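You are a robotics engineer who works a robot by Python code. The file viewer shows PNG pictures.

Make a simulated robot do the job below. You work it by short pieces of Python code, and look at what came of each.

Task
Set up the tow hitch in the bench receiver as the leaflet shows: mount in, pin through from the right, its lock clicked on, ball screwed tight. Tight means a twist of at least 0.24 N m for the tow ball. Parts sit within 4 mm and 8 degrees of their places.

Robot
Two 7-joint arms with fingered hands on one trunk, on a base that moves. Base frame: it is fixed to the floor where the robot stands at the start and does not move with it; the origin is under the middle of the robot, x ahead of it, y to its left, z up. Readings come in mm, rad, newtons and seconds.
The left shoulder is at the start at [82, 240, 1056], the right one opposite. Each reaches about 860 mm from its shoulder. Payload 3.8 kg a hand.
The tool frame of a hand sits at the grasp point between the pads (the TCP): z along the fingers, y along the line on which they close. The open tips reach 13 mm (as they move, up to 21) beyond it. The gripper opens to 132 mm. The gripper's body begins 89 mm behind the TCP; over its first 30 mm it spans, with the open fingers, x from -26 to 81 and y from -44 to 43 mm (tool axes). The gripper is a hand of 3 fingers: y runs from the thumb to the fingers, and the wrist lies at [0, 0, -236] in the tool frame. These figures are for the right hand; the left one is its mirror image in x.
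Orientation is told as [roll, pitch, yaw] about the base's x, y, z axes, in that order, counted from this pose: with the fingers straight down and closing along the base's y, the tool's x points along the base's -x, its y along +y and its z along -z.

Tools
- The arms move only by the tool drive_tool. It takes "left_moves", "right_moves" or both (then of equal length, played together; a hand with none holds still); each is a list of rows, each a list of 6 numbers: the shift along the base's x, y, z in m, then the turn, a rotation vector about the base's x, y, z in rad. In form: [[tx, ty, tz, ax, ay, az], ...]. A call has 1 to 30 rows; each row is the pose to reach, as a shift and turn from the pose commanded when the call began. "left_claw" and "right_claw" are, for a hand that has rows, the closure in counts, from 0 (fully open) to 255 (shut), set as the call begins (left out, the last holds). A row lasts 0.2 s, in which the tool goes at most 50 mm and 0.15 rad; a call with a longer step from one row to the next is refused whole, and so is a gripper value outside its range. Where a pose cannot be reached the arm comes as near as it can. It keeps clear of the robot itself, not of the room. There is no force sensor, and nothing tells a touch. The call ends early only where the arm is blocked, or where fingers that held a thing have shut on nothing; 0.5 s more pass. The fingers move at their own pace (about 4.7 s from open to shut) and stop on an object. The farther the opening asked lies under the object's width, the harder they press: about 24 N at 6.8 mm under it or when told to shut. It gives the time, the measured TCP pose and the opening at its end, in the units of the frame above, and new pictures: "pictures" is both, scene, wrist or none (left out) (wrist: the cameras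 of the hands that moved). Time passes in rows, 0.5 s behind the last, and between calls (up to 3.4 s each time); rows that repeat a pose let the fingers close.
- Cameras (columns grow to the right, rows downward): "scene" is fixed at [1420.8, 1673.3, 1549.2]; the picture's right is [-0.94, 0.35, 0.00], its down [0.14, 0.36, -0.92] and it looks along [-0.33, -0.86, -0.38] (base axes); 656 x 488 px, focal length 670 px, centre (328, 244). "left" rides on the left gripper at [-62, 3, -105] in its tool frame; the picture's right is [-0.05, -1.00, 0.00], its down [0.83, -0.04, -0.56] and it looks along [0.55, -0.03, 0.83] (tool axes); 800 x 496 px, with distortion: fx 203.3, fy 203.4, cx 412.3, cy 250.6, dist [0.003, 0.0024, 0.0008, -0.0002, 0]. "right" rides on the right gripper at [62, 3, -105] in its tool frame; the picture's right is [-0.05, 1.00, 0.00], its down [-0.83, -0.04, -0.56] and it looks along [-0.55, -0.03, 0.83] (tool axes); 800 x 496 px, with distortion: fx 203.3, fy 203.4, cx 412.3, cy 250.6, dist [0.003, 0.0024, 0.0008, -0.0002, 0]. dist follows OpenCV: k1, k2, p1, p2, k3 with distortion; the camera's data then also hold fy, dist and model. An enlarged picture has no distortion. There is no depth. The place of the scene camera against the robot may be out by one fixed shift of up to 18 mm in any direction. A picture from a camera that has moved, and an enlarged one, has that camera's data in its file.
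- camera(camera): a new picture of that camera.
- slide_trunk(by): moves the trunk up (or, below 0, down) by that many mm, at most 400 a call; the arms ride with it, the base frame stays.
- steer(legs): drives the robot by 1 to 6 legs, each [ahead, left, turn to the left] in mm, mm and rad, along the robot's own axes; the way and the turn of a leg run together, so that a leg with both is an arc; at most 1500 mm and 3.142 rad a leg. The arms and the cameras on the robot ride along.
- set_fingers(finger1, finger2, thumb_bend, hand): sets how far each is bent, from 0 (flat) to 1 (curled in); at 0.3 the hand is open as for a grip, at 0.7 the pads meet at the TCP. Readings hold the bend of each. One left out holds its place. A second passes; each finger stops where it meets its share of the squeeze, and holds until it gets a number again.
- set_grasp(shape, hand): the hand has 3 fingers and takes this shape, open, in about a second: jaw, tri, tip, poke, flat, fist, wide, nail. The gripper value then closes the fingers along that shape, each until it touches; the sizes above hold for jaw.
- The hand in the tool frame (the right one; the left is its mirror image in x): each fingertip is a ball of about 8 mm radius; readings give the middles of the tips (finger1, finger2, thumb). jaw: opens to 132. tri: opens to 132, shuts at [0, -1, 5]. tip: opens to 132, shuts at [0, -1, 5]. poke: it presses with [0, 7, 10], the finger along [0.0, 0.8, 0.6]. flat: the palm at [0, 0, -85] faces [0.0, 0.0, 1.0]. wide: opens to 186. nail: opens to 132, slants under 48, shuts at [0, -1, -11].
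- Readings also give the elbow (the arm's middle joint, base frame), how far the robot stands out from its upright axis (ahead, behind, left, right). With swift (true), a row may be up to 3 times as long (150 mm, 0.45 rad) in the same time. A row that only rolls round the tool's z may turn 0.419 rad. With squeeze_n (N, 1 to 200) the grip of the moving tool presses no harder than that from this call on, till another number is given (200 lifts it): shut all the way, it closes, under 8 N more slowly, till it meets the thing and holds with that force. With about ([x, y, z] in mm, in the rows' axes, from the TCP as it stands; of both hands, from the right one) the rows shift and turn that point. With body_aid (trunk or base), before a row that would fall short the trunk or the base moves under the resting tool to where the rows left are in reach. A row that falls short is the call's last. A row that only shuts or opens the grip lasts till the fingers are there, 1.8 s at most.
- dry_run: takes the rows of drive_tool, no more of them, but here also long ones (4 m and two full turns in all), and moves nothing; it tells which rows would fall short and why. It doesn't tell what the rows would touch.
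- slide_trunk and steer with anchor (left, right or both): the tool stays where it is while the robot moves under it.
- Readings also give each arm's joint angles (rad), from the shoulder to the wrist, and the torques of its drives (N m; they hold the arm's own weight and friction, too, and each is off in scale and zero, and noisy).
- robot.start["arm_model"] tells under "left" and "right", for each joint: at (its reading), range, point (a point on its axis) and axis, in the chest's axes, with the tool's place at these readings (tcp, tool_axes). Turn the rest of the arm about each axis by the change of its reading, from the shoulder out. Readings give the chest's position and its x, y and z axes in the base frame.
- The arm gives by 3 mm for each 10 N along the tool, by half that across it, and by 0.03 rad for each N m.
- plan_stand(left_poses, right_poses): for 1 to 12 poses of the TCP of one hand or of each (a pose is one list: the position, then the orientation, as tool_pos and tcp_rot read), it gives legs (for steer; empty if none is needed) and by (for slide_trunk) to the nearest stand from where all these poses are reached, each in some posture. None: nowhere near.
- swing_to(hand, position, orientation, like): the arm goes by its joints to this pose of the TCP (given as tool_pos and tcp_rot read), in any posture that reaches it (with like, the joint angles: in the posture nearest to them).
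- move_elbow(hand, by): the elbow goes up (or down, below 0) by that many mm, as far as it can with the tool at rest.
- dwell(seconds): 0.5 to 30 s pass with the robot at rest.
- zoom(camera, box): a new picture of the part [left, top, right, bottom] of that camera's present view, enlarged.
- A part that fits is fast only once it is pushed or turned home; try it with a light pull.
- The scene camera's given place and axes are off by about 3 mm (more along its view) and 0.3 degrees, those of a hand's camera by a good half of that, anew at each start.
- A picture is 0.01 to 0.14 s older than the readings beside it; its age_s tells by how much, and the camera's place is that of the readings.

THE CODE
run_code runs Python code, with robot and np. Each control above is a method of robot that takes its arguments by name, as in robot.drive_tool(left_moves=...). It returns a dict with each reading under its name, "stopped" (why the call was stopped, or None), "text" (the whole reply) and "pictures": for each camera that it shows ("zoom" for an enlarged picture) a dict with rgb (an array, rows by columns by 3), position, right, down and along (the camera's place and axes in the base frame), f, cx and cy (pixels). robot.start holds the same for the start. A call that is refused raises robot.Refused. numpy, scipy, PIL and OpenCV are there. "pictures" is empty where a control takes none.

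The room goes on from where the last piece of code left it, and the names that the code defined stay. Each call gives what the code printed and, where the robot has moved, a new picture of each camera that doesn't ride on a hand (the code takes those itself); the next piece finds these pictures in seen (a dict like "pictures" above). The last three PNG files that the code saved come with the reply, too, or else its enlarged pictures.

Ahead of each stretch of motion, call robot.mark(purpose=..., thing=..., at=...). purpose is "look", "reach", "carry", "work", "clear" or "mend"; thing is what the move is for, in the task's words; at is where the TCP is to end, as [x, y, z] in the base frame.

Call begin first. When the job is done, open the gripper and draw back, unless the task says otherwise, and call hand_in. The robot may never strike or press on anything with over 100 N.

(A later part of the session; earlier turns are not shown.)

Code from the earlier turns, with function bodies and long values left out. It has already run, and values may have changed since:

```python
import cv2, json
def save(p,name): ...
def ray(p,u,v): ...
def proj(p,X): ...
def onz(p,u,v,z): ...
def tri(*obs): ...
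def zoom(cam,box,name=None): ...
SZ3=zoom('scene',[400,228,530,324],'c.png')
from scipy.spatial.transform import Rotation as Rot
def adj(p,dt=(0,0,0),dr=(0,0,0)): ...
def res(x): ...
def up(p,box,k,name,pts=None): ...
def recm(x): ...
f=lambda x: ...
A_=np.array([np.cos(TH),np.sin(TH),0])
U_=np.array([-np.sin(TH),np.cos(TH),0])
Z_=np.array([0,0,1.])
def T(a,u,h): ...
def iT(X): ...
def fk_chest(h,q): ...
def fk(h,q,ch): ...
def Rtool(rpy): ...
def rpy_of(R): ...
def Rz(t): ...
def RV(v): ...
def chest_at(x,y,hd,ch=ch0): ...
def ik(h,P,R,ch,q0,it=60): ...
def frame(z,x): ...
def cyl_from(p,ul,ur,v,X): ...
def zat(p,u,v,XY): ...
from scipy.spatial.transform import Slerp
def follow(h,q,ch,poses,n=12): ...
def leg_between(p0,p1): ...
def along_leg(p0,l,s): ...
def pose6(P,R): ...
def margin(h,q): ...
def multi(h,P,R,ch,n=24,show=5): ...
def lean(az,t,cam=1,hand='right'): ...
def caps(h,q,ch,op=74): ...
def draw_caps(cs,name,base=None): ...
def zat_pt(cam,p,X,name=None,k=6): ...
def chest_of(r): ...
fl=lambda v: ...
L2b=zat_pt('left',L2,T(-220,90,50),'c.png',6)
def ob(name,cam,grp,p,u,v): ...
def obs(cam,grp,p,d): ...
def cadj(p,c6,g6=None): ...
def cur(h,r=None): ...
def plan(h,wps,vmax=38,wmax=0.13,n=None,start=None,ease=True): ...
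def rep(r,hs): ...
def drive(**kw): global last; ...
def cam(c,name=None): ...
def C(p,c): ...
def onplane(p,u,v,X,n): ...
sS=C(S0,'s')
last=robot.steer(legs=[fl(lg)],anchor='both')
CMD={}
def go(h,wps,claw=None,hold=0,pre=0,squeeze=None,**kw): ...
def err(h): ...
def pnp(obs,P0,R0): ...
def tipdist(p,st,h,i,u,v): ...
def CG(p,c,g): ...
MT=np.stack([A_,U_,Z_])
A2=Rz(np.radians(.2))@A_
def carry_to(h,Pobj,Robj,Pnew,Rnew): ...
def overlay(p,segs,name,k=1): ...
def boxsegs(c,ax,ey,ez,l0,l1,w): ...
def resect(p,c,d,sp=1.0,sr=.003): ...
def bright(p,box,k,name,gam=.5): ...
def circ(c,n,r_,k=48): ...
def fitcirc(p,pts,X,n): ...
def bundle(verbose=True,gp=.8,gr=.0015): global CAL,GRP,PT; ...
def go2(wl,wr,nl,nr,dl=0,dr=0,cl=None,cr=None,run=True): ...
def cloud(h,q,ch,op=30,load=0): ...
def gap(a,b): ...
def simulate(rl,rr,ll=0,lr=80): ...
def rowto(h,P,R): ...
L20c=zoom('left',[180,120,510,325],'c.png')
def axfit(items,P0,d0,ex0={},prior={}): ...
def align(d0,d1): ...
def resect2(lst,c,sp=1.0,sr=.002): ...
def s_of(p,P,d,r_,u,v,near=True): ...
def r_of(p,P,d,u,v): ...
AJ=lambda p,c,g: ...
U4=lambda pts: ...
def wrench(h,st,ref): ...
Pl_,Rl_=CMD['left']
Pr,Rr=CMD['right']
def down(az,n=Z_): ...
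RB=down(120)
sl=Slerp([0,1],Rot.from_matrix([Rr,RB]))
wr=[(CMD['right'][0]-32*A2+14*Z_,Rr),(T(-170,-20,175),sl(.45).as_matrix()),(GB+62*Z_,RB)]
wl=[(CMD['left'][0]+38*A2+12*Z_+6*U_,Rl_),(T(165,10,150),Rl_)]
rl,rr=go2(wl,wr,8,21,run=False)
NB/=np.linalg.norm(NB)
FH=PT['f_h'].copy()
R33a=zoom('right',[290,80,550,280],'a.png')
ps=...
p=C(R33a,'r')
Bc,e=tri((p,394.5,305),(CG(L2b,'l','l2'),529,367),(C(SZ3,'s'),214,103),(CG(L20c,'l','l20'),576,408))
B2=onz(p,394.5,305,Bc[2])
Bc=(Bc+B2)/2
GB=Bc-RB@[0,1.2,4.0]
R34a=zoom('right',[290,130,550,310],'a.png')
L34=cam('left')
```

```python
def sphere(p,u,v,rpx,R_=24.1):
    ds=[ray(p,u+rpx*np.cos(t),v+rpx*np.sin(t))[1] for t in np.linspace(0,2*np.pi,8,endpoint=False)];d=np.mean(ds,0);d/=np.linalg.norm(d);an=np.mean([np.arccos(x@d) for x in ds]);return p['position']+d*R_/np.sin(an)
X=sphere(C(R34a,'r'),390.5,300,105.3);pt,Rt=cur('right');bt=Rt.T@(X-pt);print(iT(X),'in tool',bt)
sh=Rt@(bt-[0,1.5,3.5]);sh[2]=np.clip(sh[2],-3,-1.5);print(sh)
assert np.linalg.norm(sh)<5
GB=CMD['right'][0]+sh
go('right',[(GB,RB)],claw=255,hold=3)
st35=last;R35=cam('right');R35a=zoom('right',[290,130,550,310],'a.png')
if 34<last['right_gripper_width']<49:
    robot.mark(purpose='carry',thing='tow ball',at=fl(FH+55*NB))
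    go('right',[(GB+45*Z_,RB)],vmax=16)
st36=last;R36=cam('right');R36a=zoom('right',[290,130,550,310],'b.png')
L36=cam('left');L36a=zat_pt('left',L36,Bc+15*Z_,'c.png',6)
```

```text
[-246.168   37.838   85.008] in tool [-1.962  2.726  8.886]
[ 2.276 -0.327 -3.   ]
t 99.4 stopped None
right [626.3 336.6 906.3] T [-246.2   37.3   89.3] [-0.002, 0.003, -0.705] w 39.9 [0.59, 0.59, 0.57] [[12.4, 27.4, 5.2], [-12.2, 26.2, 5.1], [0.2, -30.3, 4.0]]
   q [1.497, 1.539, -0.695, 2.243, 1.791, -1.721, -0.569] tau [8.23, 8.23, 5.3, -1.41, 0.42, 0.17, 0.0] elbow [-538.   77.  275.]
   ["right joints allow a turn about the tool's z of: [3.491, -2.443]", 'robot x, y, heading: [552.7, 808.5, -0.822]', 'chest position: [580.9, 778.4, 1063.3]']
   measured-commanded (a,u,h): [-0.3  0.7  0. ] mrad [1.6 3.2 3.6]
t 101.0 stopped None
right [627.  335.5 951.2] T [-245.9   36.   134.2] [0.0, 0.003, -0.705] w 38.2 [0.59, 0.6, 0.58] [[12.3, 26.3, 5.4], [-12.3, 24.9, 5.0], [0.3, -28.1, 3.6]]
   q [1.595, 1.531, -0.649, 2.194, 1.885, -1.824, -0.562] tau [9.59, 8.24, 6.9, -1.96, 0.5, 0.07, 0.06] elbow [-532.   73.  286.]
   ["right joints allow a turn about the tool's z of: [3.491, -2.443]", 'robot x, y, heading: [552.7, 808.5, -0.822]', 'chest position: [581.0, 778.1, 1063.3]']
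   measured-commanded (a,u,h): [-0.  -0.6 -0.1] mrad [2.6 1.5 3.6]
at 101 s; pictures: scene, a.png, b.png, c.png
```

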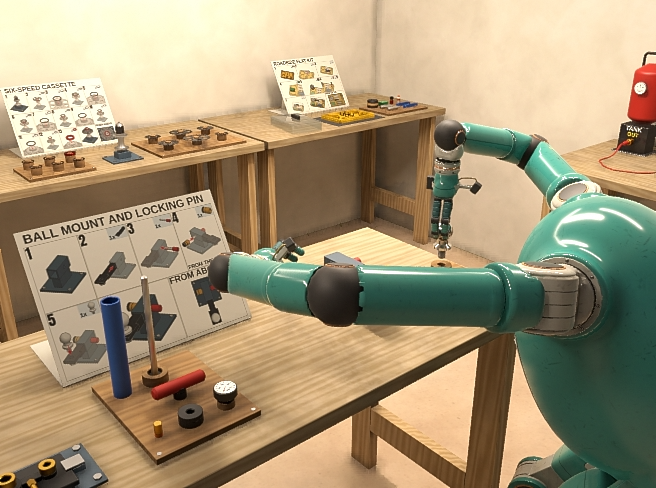

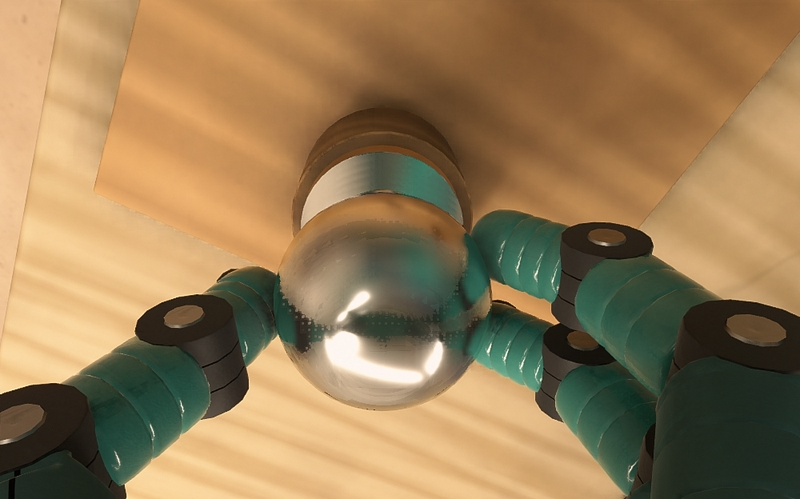

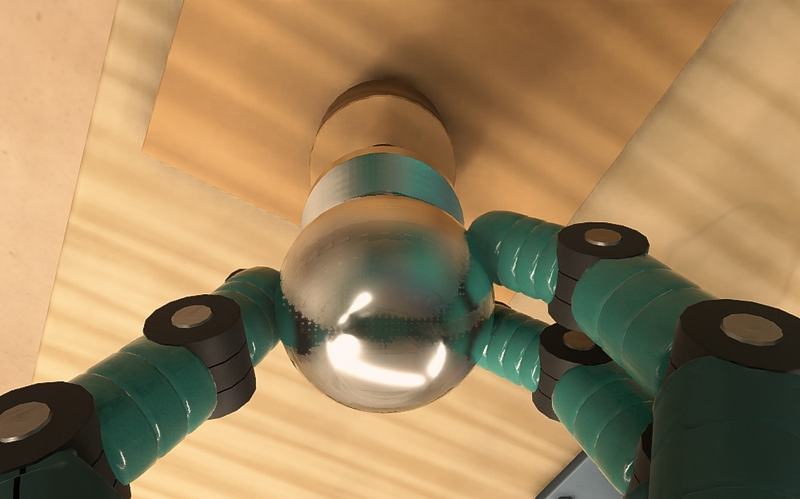

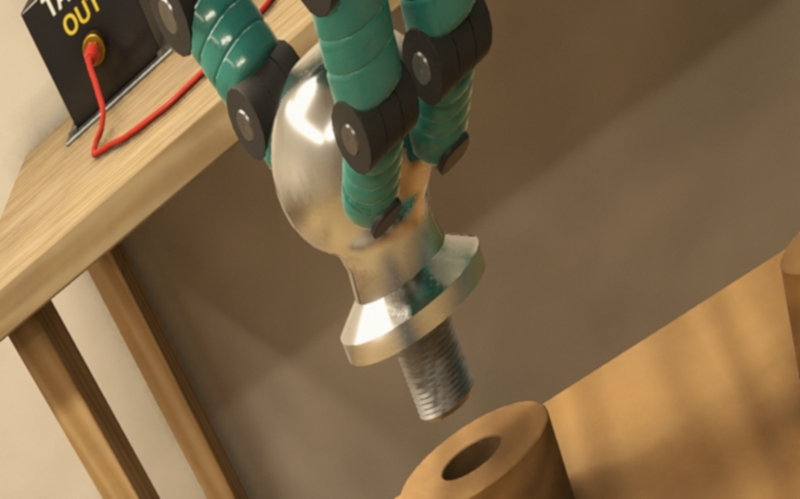

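```python
X=sphere(C(R36a,'r'),387.5,304,108,23.8);pt,Rt=cur('right');bt=Rt.T@(X-pt);print('ball in tool',bt)
AZ=265
RH_=down(AZ,NB);PH=FH+83*NB-RH_@bt
wps=[(T(-200,50,180),down(150)),(T(-50,84,192),down(235,NB)),(PH,RH_)]
rows=plan('right',wps,start=CMD['right'],wmax=.135);d=robot.dry_run(right_moves=rows)['text'];print(len(rows),d);assert d.startswith('every')
go('right',wps,wmax=.135)
st37=last;R37=cam('right');R37a=zoom('right',[280,40,560,310],'a.png')
L37=cam('left','b.png');L37a=zat_pt('left',L37,FH+35*Z_,'c.png',3.0)
```

```text
ball in tool [0.147 0.208 3.479]
21 every row is in reach
right fingertips at the last pose, as now bent (base frame): [[817.0, 456.0, 989.0], [812.0, 480.0, 989.0], [866.0, 481.0, 990.0]]
t 105.5 stopped None
right [839.9 474.5 994.6] T [  1.1  96.4 177.6] [-0.004, 0.022, 1.822] w 38.0 [0.59, 0.6, 0.58] [[12.3, 26.3, 5.4], [-12.3, 24.9, 5.0], [0.3, -28.1, 3.6]]
   q [2.199, 0.792, -1.112, 1.77, 1.84, -1.799, -2.697] tau [15.75, 5.84, 7.57, -1.85, 0.41, 0.08, 0.1] elbow [-275.   27.  339.]
   ["right joints allow a turn about the tool's z of: [6.109, -0.349]", 'robot x, y, heading: [552.7, 808.5, -0.822]', 'chest position: [581.2, 777.4, 1064.2]']
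   measured-commanded (a,u,h): [-0.4  0.3  0.5] mrad [-1.3 -2.1 -0. ]
at 106 s; pictures: scene, a.png, b.png, c.png
```

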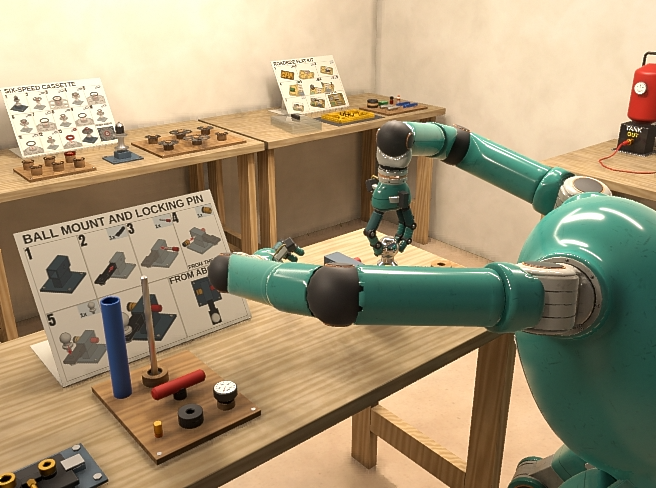

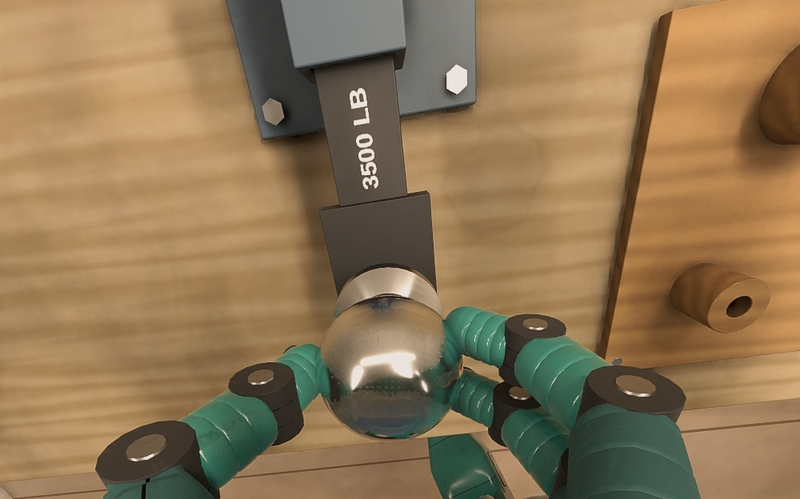

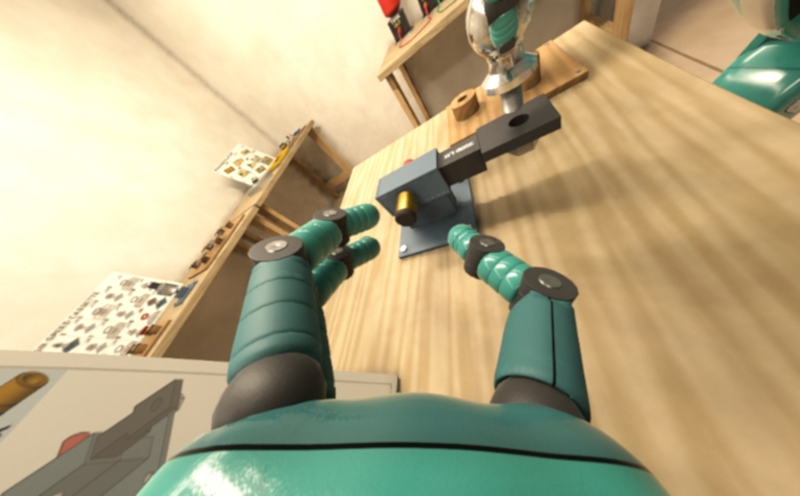

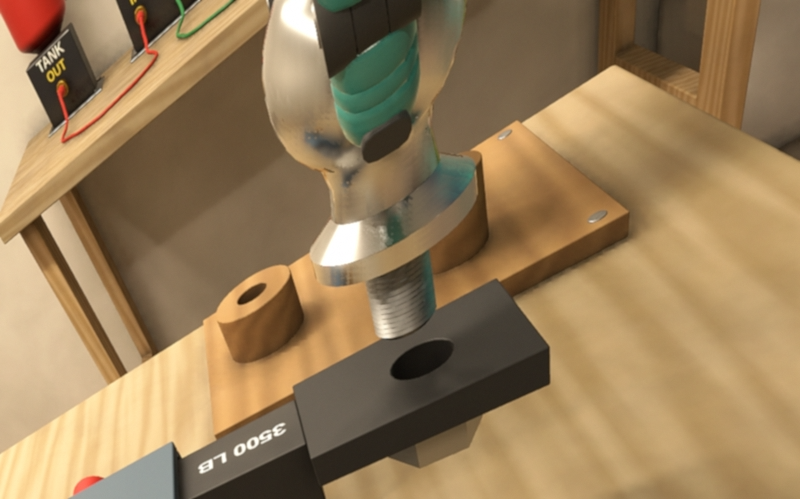

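```python
L37b=zoom('left',[440,45,600,160],'a.png');R37b=zoom('right',[345,135,475,285],'b.png');S37=zat_pt('scene',sS,FH+75*Z_,'c.png',8)
```

```text
at 106 s; pictures: a.png, b.png, c.png
```

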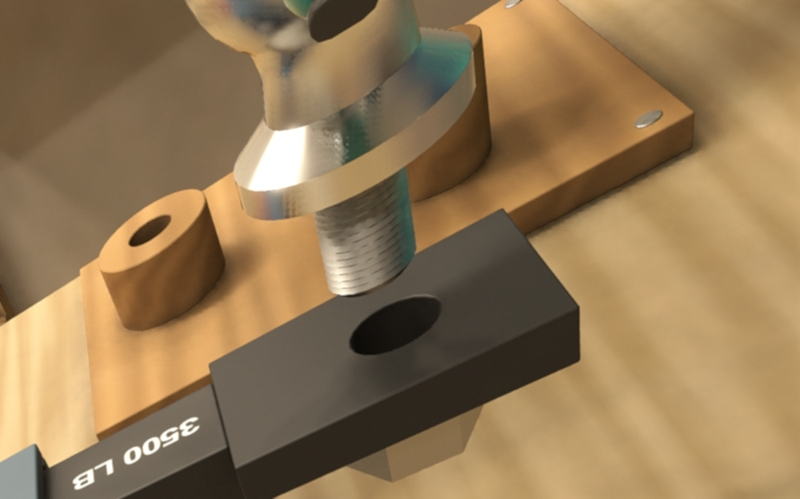

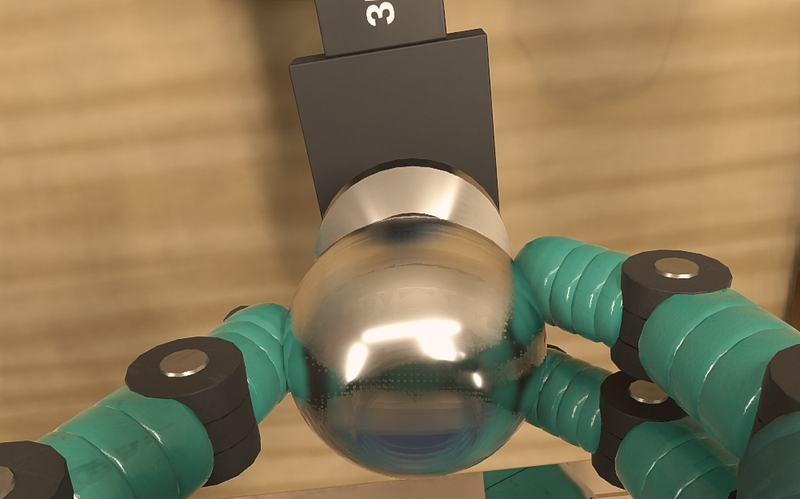

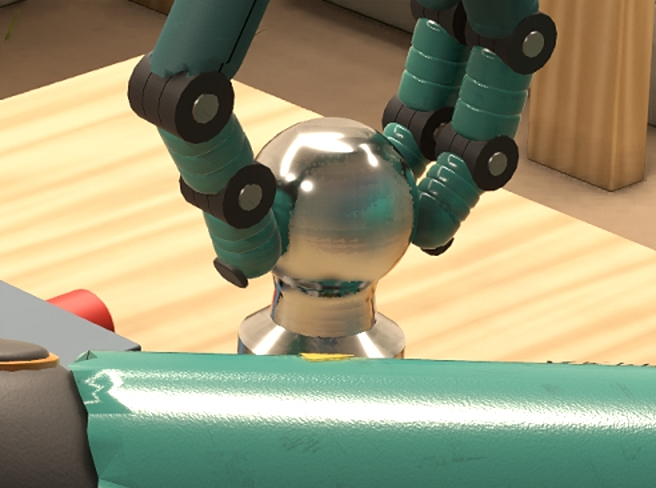

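```python
gl=resect2([(L37b,dict(f_pl=(209,365),f_fl=(503,208),f_fr=(580,307),f_pr=(236,469),f_h=(395,324),screw2=(649,119),trayc2=(694,112),t_mf_top=(38,444)))],'l',.8,.0015)
gr=resect2([(R37b,dict(f_pr=(289,66),f_pl=(486,34))),(R37a,dict(b_pf=(274,112),b_mf=(456,80),t_pf_top=(294,68),t_mf_top=(406,48)))],'r',.8,.0015)
pl,pla,pr,ps_=AJ(L37b,'l',gl),AJ(L37a,'l',gl),AJ(R37b,'r',gr),C(S37,'s');gL37=gl
items=[('sil',pl,'r',[(316,225),(327,285),(409,180),(415,245)]),('circ',pl,('se','r'),[(345,295),(385,283),(408,263)]),('circ',pl,('sb','Rf'),[(262,219),(330,209),(400,172),(460,117)]),
('circ',pl,('st','Rf'),[(265,191),(330,174),(400,133),(460,78),(440,29)]),('sph',pla,(0,'R'),[(263,75),(280,140),(466,15),(450,65)]),
('sph',pr,(0,'R'),[(289,345),(547,345),(418,475),(415,217),(327,437),(509,437)]),('circ',pr,('sb','Rf'),[(412,158),(350,180),(475,181)]),('circ',pr,('st','Rf'),[(412,166),(317,245),(508,240)]),
('sph',ps_,(0,'R'),[(332,117),(417,203),(385,268),(275,140)]),('sil',ps_,'Rf',[(238,340),(406,340)])]
Pb,db,exb=axfit(items,FH+83*NB,NB,dict(R=23.9,r=9,se=-70,sb=-45,st=-39,Rf=23.5))
print('centre',iT(Pb),'dir',MT@db,'end',iT(Pb+exb['se']*db),'hole',iT(FH),'hole by left',iT(onplane(pl,395,324,FH,NB)))
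pt,Rt=cur('right');print('in tool',Rt.T@(Pb-pt),Rt.T@db)
overlay(pl,[circ(Pb+exb[s_]*db,db,exb[r_]) for s_,r_ in[('se','r'),('sb','Rf')]]+[circ(FH,NB,9.9)],'a.png')
```

```text
resect [-0.12 -0.33 -0.27] [-1.9 -0.1 -2.1] res [ 1.2 -1.  -0.   0.7 -1.   1.3  0.2 -0.6  1.   0.4  0.3 -0.8  0.2  0.6 -1.8 -1.2]
resect [ 1.43 -1.93  0.36] [-1.9 -0.8 -0.5] res [-0.9 -0.6 -0.8  0.5 -0.5 -0.2  1.3 -1.   1.1  0.7  0.2 -0.8]
res [ 0.3  1.6  0.2 -1.8  0.2  0.8 -1.2 -2.2  1.2  1.3 -0.5 -0.2  1.5  0.5  0.7  2.1  0.4  0.9  2.5  1.2 -0.6  0.8 -0.8  0.6 -1.4 -0.2 -0.3  0.9 -1.6 -0.5  0.1
 -1.7  2.3  1.1 -3.  -1.4  0.1  1.3]
{'R': 23.09, 'r': 9.24, 'se': -70.31, 'sb': -44.61, 'st': -38.43, 'Rf': 22.36} sd [0.093 0.094 0.147 0.003 0.003]
centre [ -0.7    93.07  176.083] dir [-0.009  0.016  1.   ] end [ -0.05   91.915 105.79 ] hole [ 1.221 94.217 90.601] hole by left [ 0.84  94.085 90.603]
in tool [3.452 1.494 1.587] [ 0.006  0.007 -1.   ]
at 106 s; pictures: a.png
```

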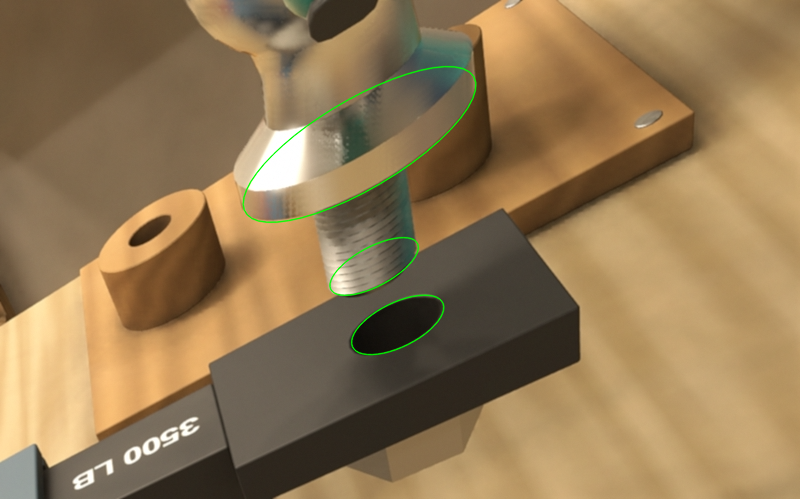

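```python
end=Pb+exb['se']*db;FH2=T(1.0,94.15,90.6)
dR=RV(Rot.from_matrix(align(db,NB)).as_rotvec()*.5)
Pc,Rc=carry_to('right',end,np.eye(3),FH2+4*NB,dR)
go('right',[(Pc,Rc)],vmax=6)
st38=last;R38=cam('right');R38b=zoom('right',[345,135,475,285],'b.png');R38a=zoom('right',[280,40,560,310],'c.png')
L38=cam('left');L38b=zoom('left',[440,45,600,160],'a.png')
overlay(dict(pl,rgb=L38b['rgb']),[circ(FH2+4*NB,NB,9.25),circ(FH2+(4+25.7)*NB,NB,22.36)],'a.png')
```

```text
t 106.5 stopped None
right [840.2 477.2 983.1] T [  2.3  98.9 166.1] [-0.004, 0.023, 1.82] w 38.0 [0.59, 0.6, 0.58] [[12.3, 26.3, 5.4], [-12.3, 24.9, 5.0], [0.3, -28.1, 3.6]]
   q [2.182, 0.787, -1.119, 1.789, 1.822, -1.782, -2.681] tau [15.57, 5.8, 7.52, -1.87, 0.42, 0.0, 0.11] elbow [-279.   23.  333.]
   ["right joints allow a turn about the tool's z of: [6.109, -0.349]", 'robot x, y, heading: [552.7, 808.5, -0.822]', 'chest position: [581.0, 777.4, 1064.2]']
   measured-commanded (a,u,h): [-0.6  0.2  0.2] mrad [ 0.  -6.6 -1.9]
at 107 s; pictures: scene, b.png, c.png, a.png
```

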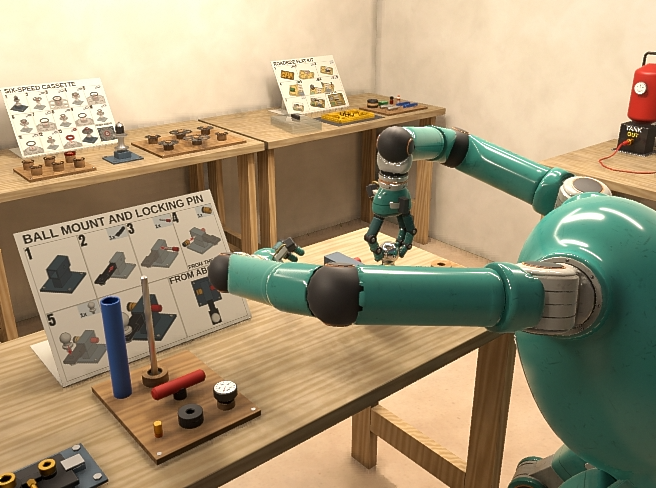

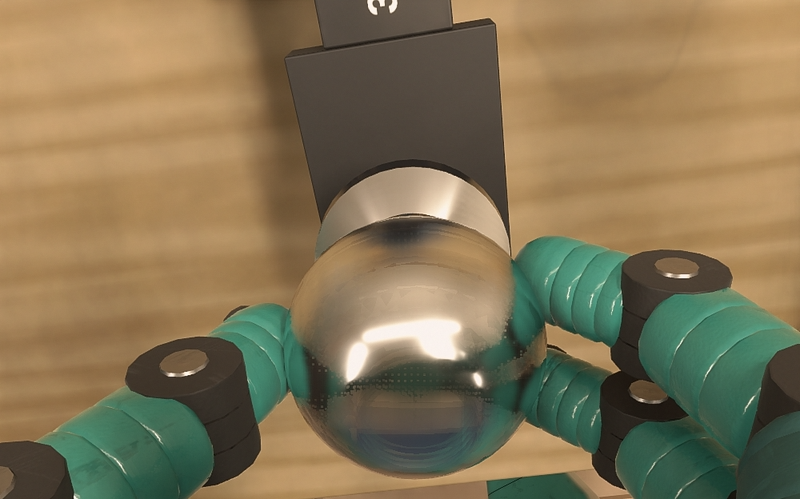

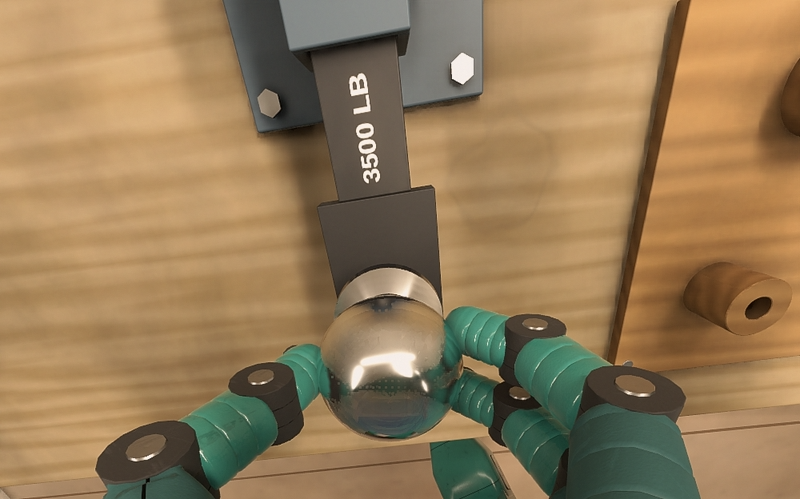

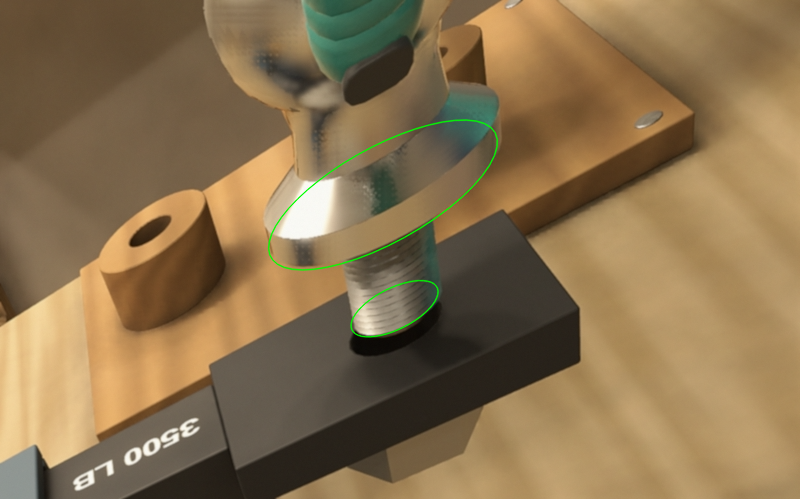

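```python
H0=iT(cur('right')[0])[2]-29.9
Pc,Rc=CMD['right']
go('right',[(Pc-21*NB,Rc)],vmax=5)
wrench('right',last,st38);print('gap',iT(cur('right')[0])[2]-H0);st39=last
def look_ball(name='a.png',gaps=(0,)):
    z=zoom('left',[450,60,590,160]);q=AJ(z,'l',gL37);overlay(q,[circ(FH2+g_*NB,NB,22.5) for g_ in gaps],name);return q
q39=look_ball(gaps=(iT(cur('right')[0])[2]-H0,))
```

```text
t 107.9 stopped None
right [840.5 476.8 962.2] T [  2.4  98.4 145.2] [-0.004, 0.023, 1.82] w 38.0 [0.59, 0.6, 0.58] [[12.3, 26.3, 5.4], [-12.3, 24.9, 5.0], [0.3, -28.1, 3.6]]
   q [2.145, 0.785, -1.133, 1.815, 1.787, -1.756, -2.674] tau [15.52, 5.11, 7.64, -1.9, 0.38, 0.13, 0.02] elbow [-279.   22.  320.]
   ["right joints allow a turn about the tool's z of: [6.109, -0.349]", 'robot x, y, heading: [552.7, 808.5, -0.822]', 'chest position: [581.0, 777.4, 1064.2]']
   measured-commanded (a,u,h): [-0.4  0.2  0.3] mrad [ 0.  -6.6 -1.9]
   right force (a,u,h) [ 1.   0.1 -0.2] moment [-0.03  0.08  0.09]
gap 9.000000000000028
at 108 s; pictures: scene, a.png
```

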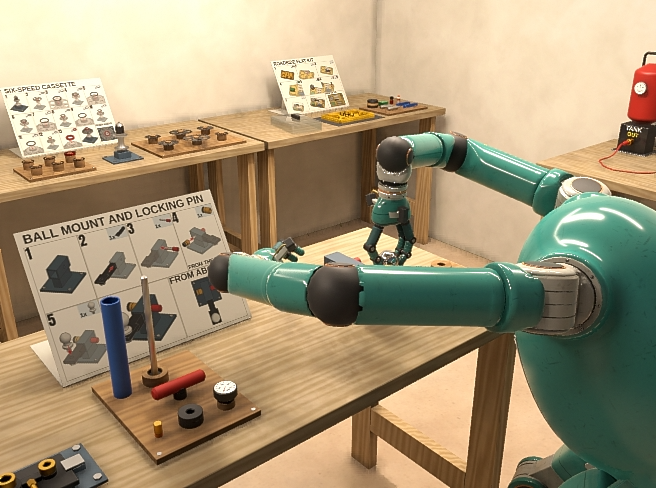

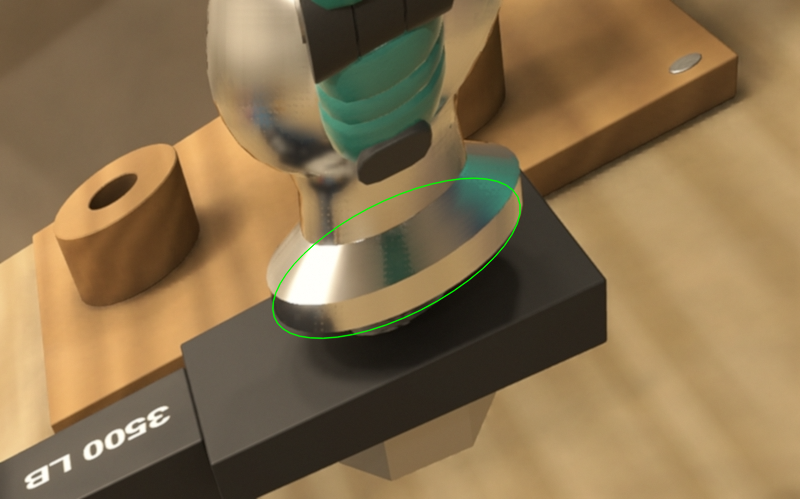

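```python
Pc,Rc=CMD['right']
go('right',[(Pc-7.5*NB,Rc)],vmax=3,ease=False)
wrench('right',last,st38);print('gap',iT(cur('right')[0])[2]-H0);st40=last
q40=look_ball(gaps=(iT(cur('right')[0])[2]-H0,))
```

```text
t 108.8 stopped None
right [840.8 475.  960.3] T [  2.1  96.6 143.3] [-0.006, 0.025, 1.82] w 38.0 [0.59, 0.6, 0.58] [[12.3, 26.3, 5.4], [-12.3, 24.9, 5.0], [0.3, -28.1, 3.6]]
   q [2.138, 0.785, -1.134, 1.819, 1.778, -1.752, -2.672] tau [11.37, 4.06, 4.67, -0.5, 0.79, 0.22, 0.05] elbow [-282.   24.  321.]
   ["right joints allow a turn about the tool's z of: [6.109, -0.349]", 'robot x, y, heading: [552.7, 808.4, -0.822]', 'chest position: [580.7, 777.6, 1064.4]']
   measured-commanded (a,u,h): [-0.7 -1.5  5.9] mrad [-2.2 -8.4 -1.9]
   right force (a,u,h) [ -0.1   2.  -10.4] moment [-0.1  -0.1   0.06]
gap 7.0999999999999375
at 109 s; pictures: scene, a.png
```

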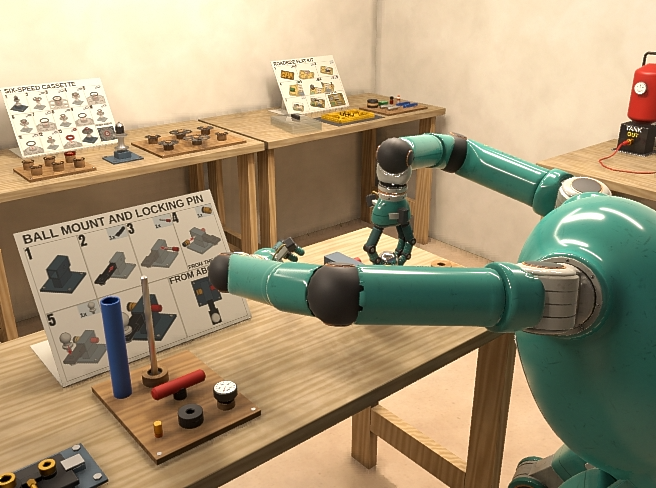

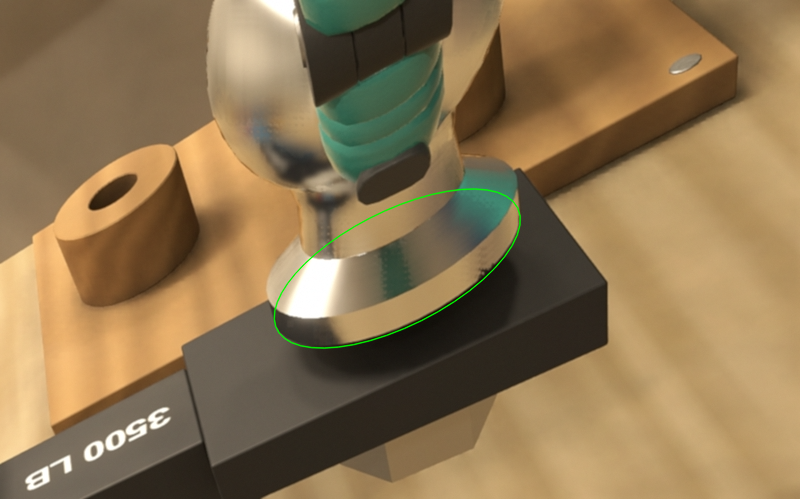

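```python
def roll(ang,step=.35,dz=0.,claw=None,axis=None,shift=None):
    Pc,Rc=CMD['right'];ax=AX if axis is None else axis
    n=max(1,int(np.ceil(abs(ang)/step+(0.8 if abs(ang)>2*step else 0))));w=np.ones(n)
    if n>3: w[0]=.6;w[-1]=.6
    t=np.cumsum(w)/w.sum();sh=dz*NB+(0 if shift is None else shift)
    a=dict(right_moves=[fl(sh*s_/1000)+fl(ax*ang*s_) for s_ in t])
    if claw is not None:a['right_claw']=claw
    r=drive(**a);CMD['right']=(Pc+sh,RV(ax*ang)@Rc) if not r['stopped'] else cur('right');err('right');print('   gap by hand',round(iT(cur('right')[0])[2]-H0,1))
print(MT@CMD['right'][1][:,2],MT@cur('right')[1][:,2],MT@cur('right',st39)[1][:,2])
AX=CMD['right'][1][:,2]+cur('right',st39)[1][:,2];AX/=np.linalg.norm(AX)
robot.mark(purpose='work',thing='tow ball',at=fl(cur('right')[0]-7*NB))
try:
    roll(5.55)
except robot.Refused as e: print('refused',e)
wrench('right',last,st38);st41=last
q41=look_ball(gaps=(7.1,))
```

```text
[-0.005 -0.023 -1.   ] [ 0.004 -0.025 -1.   ] [ 0.002 -0.023 -1.   ]
t 112.7 stopped None
right [840.9 475.6 958.4] T [  2.4  97.1 141.4] [0.019, 0.022, 2.557] w 37.9 [0.6, 0.6, 0.58] [[11.8, 24.5, 4.8], [-12.4, 24.5, 4.3], [-0.3, -28.6, 2.7]]
   q [2.567, 0.845, -1.705, 1.826, 2.063, -1.346, 2.73] tau [12.7, 3.31, 5.52, -2.54, 0.71, 0.88, 0.16] elbow [-287.   64.  431.]
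   ["right joints allow a turn about the tool's z of: [0.524, -5.76]", 'robot x, y, heading: [552.7, 808.5, -0.822]', 'chest position: [580.8, 777.5, 1063.8]']
   measured-commanded (a,u,h): [-0.4 -0.9  4. ] mrad [-3.5 -1.8  1.6]
   gap by hand 5.2
   right force (a,u,h) [ 4.8 -1.  -8. ] moment [ 0.59  0.32 -0.08]
at 113 s; pictures: scene, a.png
```

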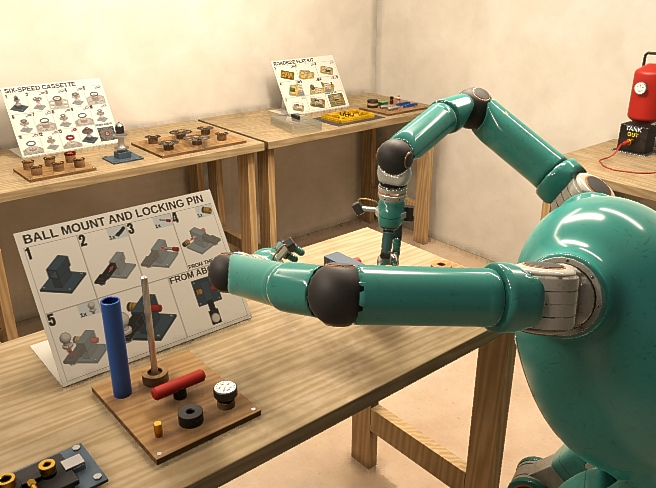

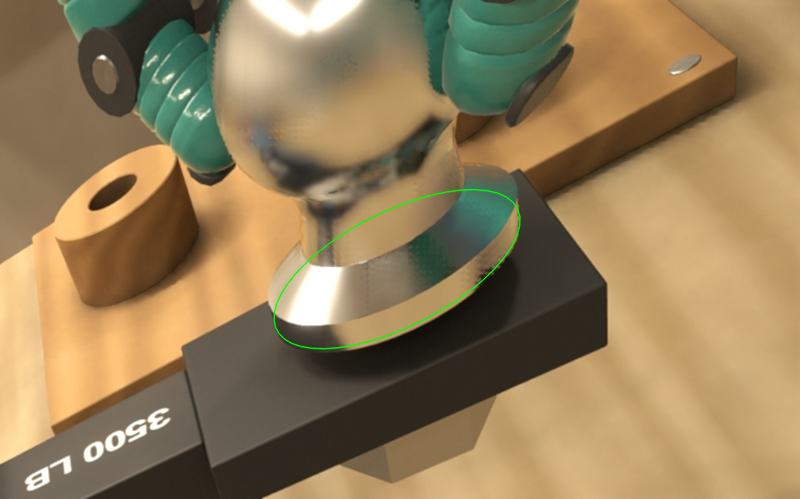

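```python
def roll(ang,step=.39,claw=None,shift=None):
    Pc,Rc=CMD['right']
    n=max(1,int(np.ceil(abs(ang)/step+(0.8 if abs(ang)>2*step else 0))));w=np.ones(n)
    if n>3: w[0]=.6;w[-1]=.6
    t=np.cumsum(w)/w.sum();sh=np.zeros(3) if shift is None else shift
    a=dict(right_moves=([[0.]*6] if claw is not None else [])+[fl(sh*s_/1000)+fl(AX*ang*s_) for s_ in t])
    if claw is not None:a['right_claw']=claw
    r=drive(**a);CMD['right']=(Pc+sh,RV(AX*ang)@Rc) if not r['stopped'] else cur('right');err('right');print('   rows',len(a['right_moves']),'gap by hand',round(iT(cur('right')[0])[2]-H0,1))
def gap_of(q):
    g=cv2.GaussianBlur(q['rgb'].astype(np.float32).mean(2),(0,0),1);best=[]
    from scipy.ndimage import map_coordinates as mc
    gs=np.arange(-3,12,.05)
    for g_ in gs:
        uv=proj(q,circ(FH2+(g_+6.2)*NB,NB,22.5,361));m=(uv[:,0]>295)&(uv[:,0]<325)&(uv[:,1]>uv[:,1].max()-15)
        best.append((mc(g,[uv[m,1]-2,uv[m,0]],order=1)-mc(g,[uv[m,1]+2,uv[m,0]],order=1)).mean())
    return round(float(gs[np.argmax(best)]),2)
print([gap_of(q) for q in(q39,q40,q41)])
roll(-5.6,claw=142);st42=last
q42=look_ball('a.png',(0,));print(gap_of(q42))
R42=zoom('right',[290,130,550,310],'c.png')
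if not last['stopped'] and abs(gap_of(q42)-gap_of(q41))<.6:
    roll(5.7,claw=255);st43=last
    q43=look_ball('b.png',(0,));print(gap_of(q43))
```

```text
[9.95, 7.4, 5.95]
t 117.5 stopped None
right [839.9 477.  955.6] T [  1.9  98.8 138.6] [-0.001, 0.026, 1.879] w 58.3 [0.53, 0.52, 0.52] [[11.9, 37.0, 4.5], [-11.9, 36.4, 7.1], [0.5, -38.9, 4.7]]
   q [2.131, 0.782, -1.131, 1.824, 1.772, -1.756, -2.726] tau [13.0, 4.69, 5.96, -1.49, 0.54, 0.1, 0.06] elbow [-278.   20.  318.]
   ["right joints allow a turn about the tool's z of: [6.109, -0.175]", 'robot x, y, heading: [552.7, 808.5, -0.822]', 'chest position: [580.2, 779.2, 1062.7]']
   measured-commanded (a,u,h): [-0.9  0.7  1.2] mrad [-2.6 -4.7  7. ]
   rows 17 gap by hand 2.4
5.95
t 123.1 stopped None
right [840.2 477.8 954.4] T [  2.5  99.4 137.4] [0.019, 0.019, 2.462] w 33.2 [0.61, 0.62, 0.59] [[11.7, 23.9, 4.3], [-11.9, 22.3, 4.8], [0.5, -26.2, 3.2]]
   q [2.581, 0.838, -1.731, 1.827, 2.073, -1.328, 2.82] tau [15.5, 5.8, 6.97, -4.62, 0.36, -0.01, 0.08] elbow [-287.   64.  428.]
   ["right joints allow a turn about the tool's z of: [0.349, -5.934]", 'robot x, y, heading: [552.7, 808.5, -0.822]', 'chest position: [580.5, 778.8, 1062.4]']
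   measured-commanded (a,u,h): [-0.4  1.4  0. ] mrad [-0.9  2.4  6.5]
   rows 17 gap by hand 1.2
4.55
at 123 s; pictures: scene, a.png, c.png, b.png
```

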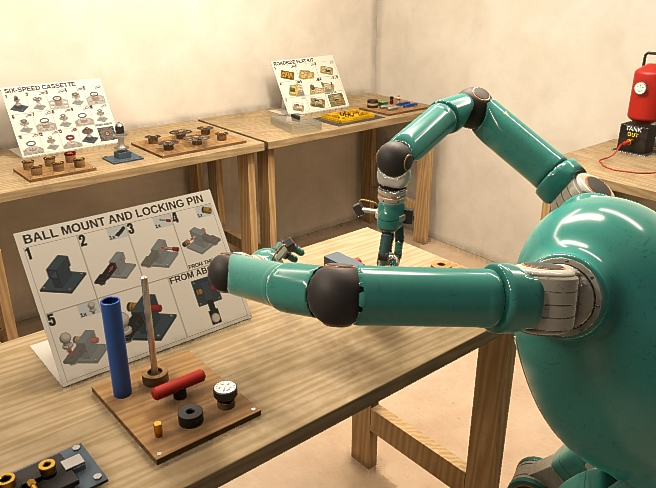

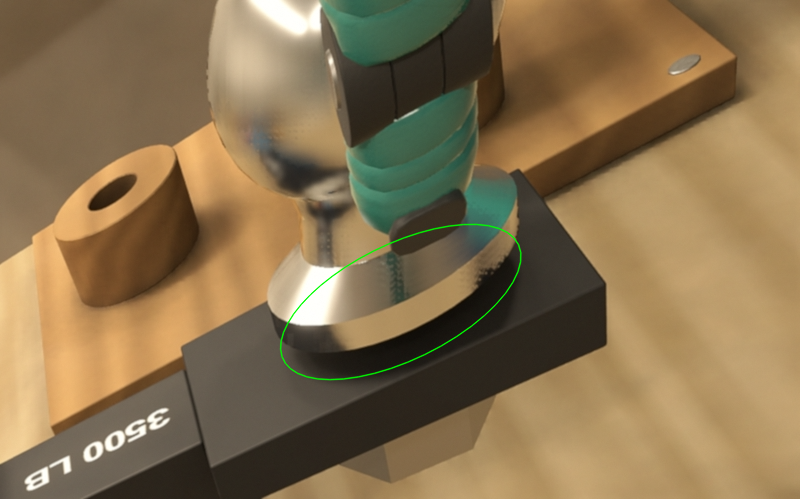

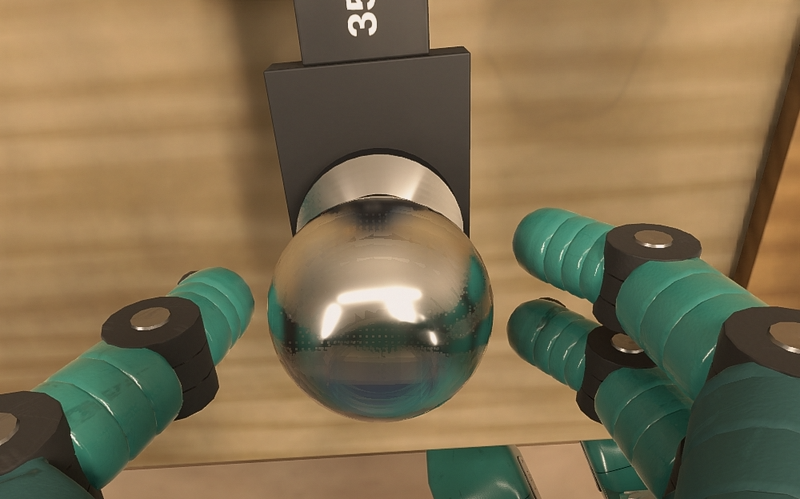

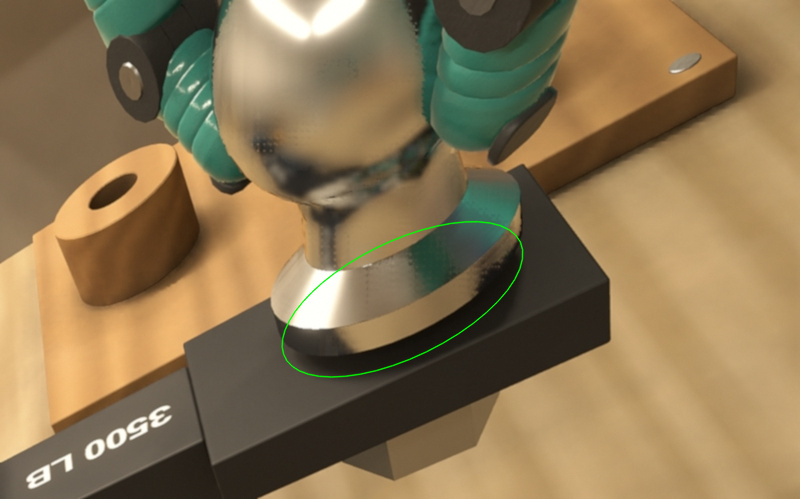

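```python
try: roll(-5.7,claw=146,shift=2.0*NB)
except robot.Refused as e: print('refused',e);roll(-5.7,claw=146)
roll(5.7,claw=255);st44=last
q44=look_ball('a.png',(0,));g44=gap_of(q44);print('GAP',g44)
if 2.6<g44<3.7 and abs(last['right_joint torques'][6])<.25 and not last['stopped']:
    roll(-5.7,claw=146)
    roll(5.7,claw=255);st45=last
    q45=look_ball('b.png',(0,));print('GAP',gap_of(q45))
```

```text
t 128.4 stopped None
right [840.  476.4 956. ] T [  1.8  98.2 139. ] [0.004, 0.023, 1.87] w 56.5 [0.53, 0.53, 0.53] [[12.1, 36.0, 6.1], [-11.6, 35.6, 4.5], [0.5, -37.7, 4.6]]
   q [2.124, 0.778, -1.121, 1.82, 1.772, -1.766, -2.721] tau [13.61, 4.72, 5.58, -1.31, 0.41, 0.1, 0.12] elbow [-277.   22.  316.]
   ["right joints allow a turn about the tool's z of: [6.109, -0.175]", 'robot x, y, heading: [552.7, 808.5, -0.822]', 'chest position: [580.2, 779.1, 1062.7]']
   measured-commanded (a,u,h): [-1.   0.1 -0.4] mrad [ 0.6  0.2 -2.1]
   rows 17 gap by hand 2.8
t 133.3 stopped None
right [839.8 475.3 954.9] T [  1.3  97.2 137.9] [0.017, 0.025, 2.459] w 34.6 [0.61, 0.62, 0.58] [[11.1, 24.1, 4.4], [-12.7, 21.8, 4.9], [-0.2, -28.1, 4.4]]
   q [2.578, 0.845, -1.721, 1.833, 2.066, -1.333, 2.827] tau [15.11, 6.02, 7.33, -4.44, 0.37, 0.12, 0.06] elbow [-289.   65.  433.]
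   ["right joints allow a turn about the tool's z of: [0.349, -5.934]", 'robot x, y, heading: [552.7, 808.5, -0.822]', 'chest position: [580.2, 778.6, 1062.5]']
   measured-commanded (a,u,h): [-1.6 -0.9 -1.5] mrad [-5.  -2.4  3.6]
   rows 17 gap by hand 1.7
GAP 4.05
at 133 s; pictures: scene, a.png
```

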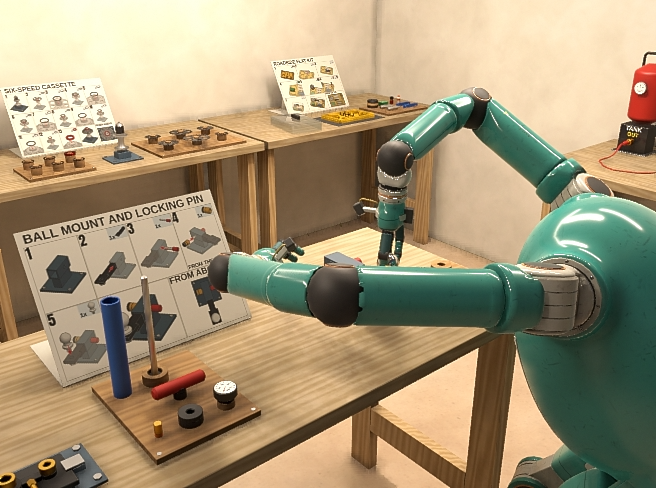

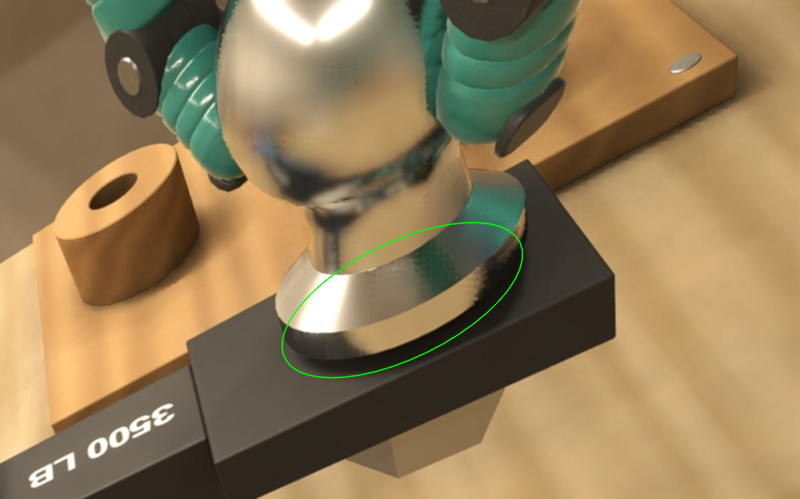

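```python
def plate_shift(q,ref):
    out=[]
    for u,v in[(213,462),(606,284),(182,347),(604,343)]:
        a=ref['rgb'][v-22:v+22,u-22:u+22];b=q['rgb'][max(v-40,0):v+37,u-40:u+40];r_=cv2.matchTemplate(b,a,cv2.TM_CCOEFF_NORMED);_,m,_,l=cv2.minMaxLoc(r_);out.append([l[0]-18,l[1]-18])
    out=np.array(out,float);return out[2]*.45+out[1]*.55,out
def gap2(q):
    s_,o=plate_shift(q,q42);im=cv2.warpAffine(q['rgb'],np.float32([[1,0,-s_[0]],[0,1,-s_[1]]]),q['rgb'].shape[1::-1]);return gap_of(dict(q42,rgb=im)),s_
print([gap2(q) for q in(q40,q41,q42,q43,q44)])
roll(-5.7,claw=146,shift=-1.5*NB-1.3*U_)
roll(5.7,claw=255,shift=-1.4*NB);st45=last
q45=look_ball('b.png',(0,));print('GAP',gap2(q45))
```

```text
[(7.2, array([ 1.  , -1.55])), (5.95, array([0.55, 0.  ])), (5.95, array([0., 0.])), (4.4, array([ 3.55, -3.55])), (2.95, array([ 7.2, -6.2]))]
t 138.1 stopped None
right [840.4 475.5 953.8] T [  1.9  97.2 136.8] [-0.001, 0.024, 1.873] w 56.1 [0.53, 0.53, 0.53] [[11.8, 35.3, 5.3], [-11.5, 35.9, 5.6], [-0.1, -37.3, 3.9]]
   q [2.124, 0.782, -1.131, 1.819, 1.768, -1.754, -2.728] tau [13.56, 4.1, 5.67, -1.72, 0.49, -0.07, 0.05] elbow [-280.   18.  316.]
   ["right joints allow a turn about the tool's z of: [6.109, -0.175]", 'robot x, y, heading: [552.7, 808.5, -0.822]', 'chest position: [580.4, 778.3, 1064.4]']
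   measured-commanded (a,u,h): [-0.9  0.4 -1.1] mrad [-0.6 -4.7  1. ]
   rows 17 gap by hand 0.6
t 143.6 stopped None
right [840.4 474.3 954. ] T [  1.5  96.1 137. ] [0.015, 0.015, 2.458] w 36.5 [0.61, 0.6, 0.58] [[12.0, 23.7, 5.2], [-11.9, 25.0, 5.7], [0.5, -27.5, 2.0]]
   q [2.562, 0.845, -1.71, 1.824, 2.065, -1.342, 2.826] tau [16.33, 6.23, 7.53, -4.08, 0.82, -0.35, 0.07] elbow [-287.   64.  428.]
   ["right joints allow a turn about the tool's z of: [0.349, -5.934]", 'robot x, y, heading: [552.7, 808.5, -0.822]', 'chest position: [581.5, 778.2, 1063.1]']
   measured-commanded (a,u,h): [-1.3 -0.7  0.5] mrad [4.6 1.1 2.6]
   rows 17 gap by hand 0.8
GAP (1.85, array([ 6.2 , -8.85]))
at 144 s; pictures: scene, b.png
```

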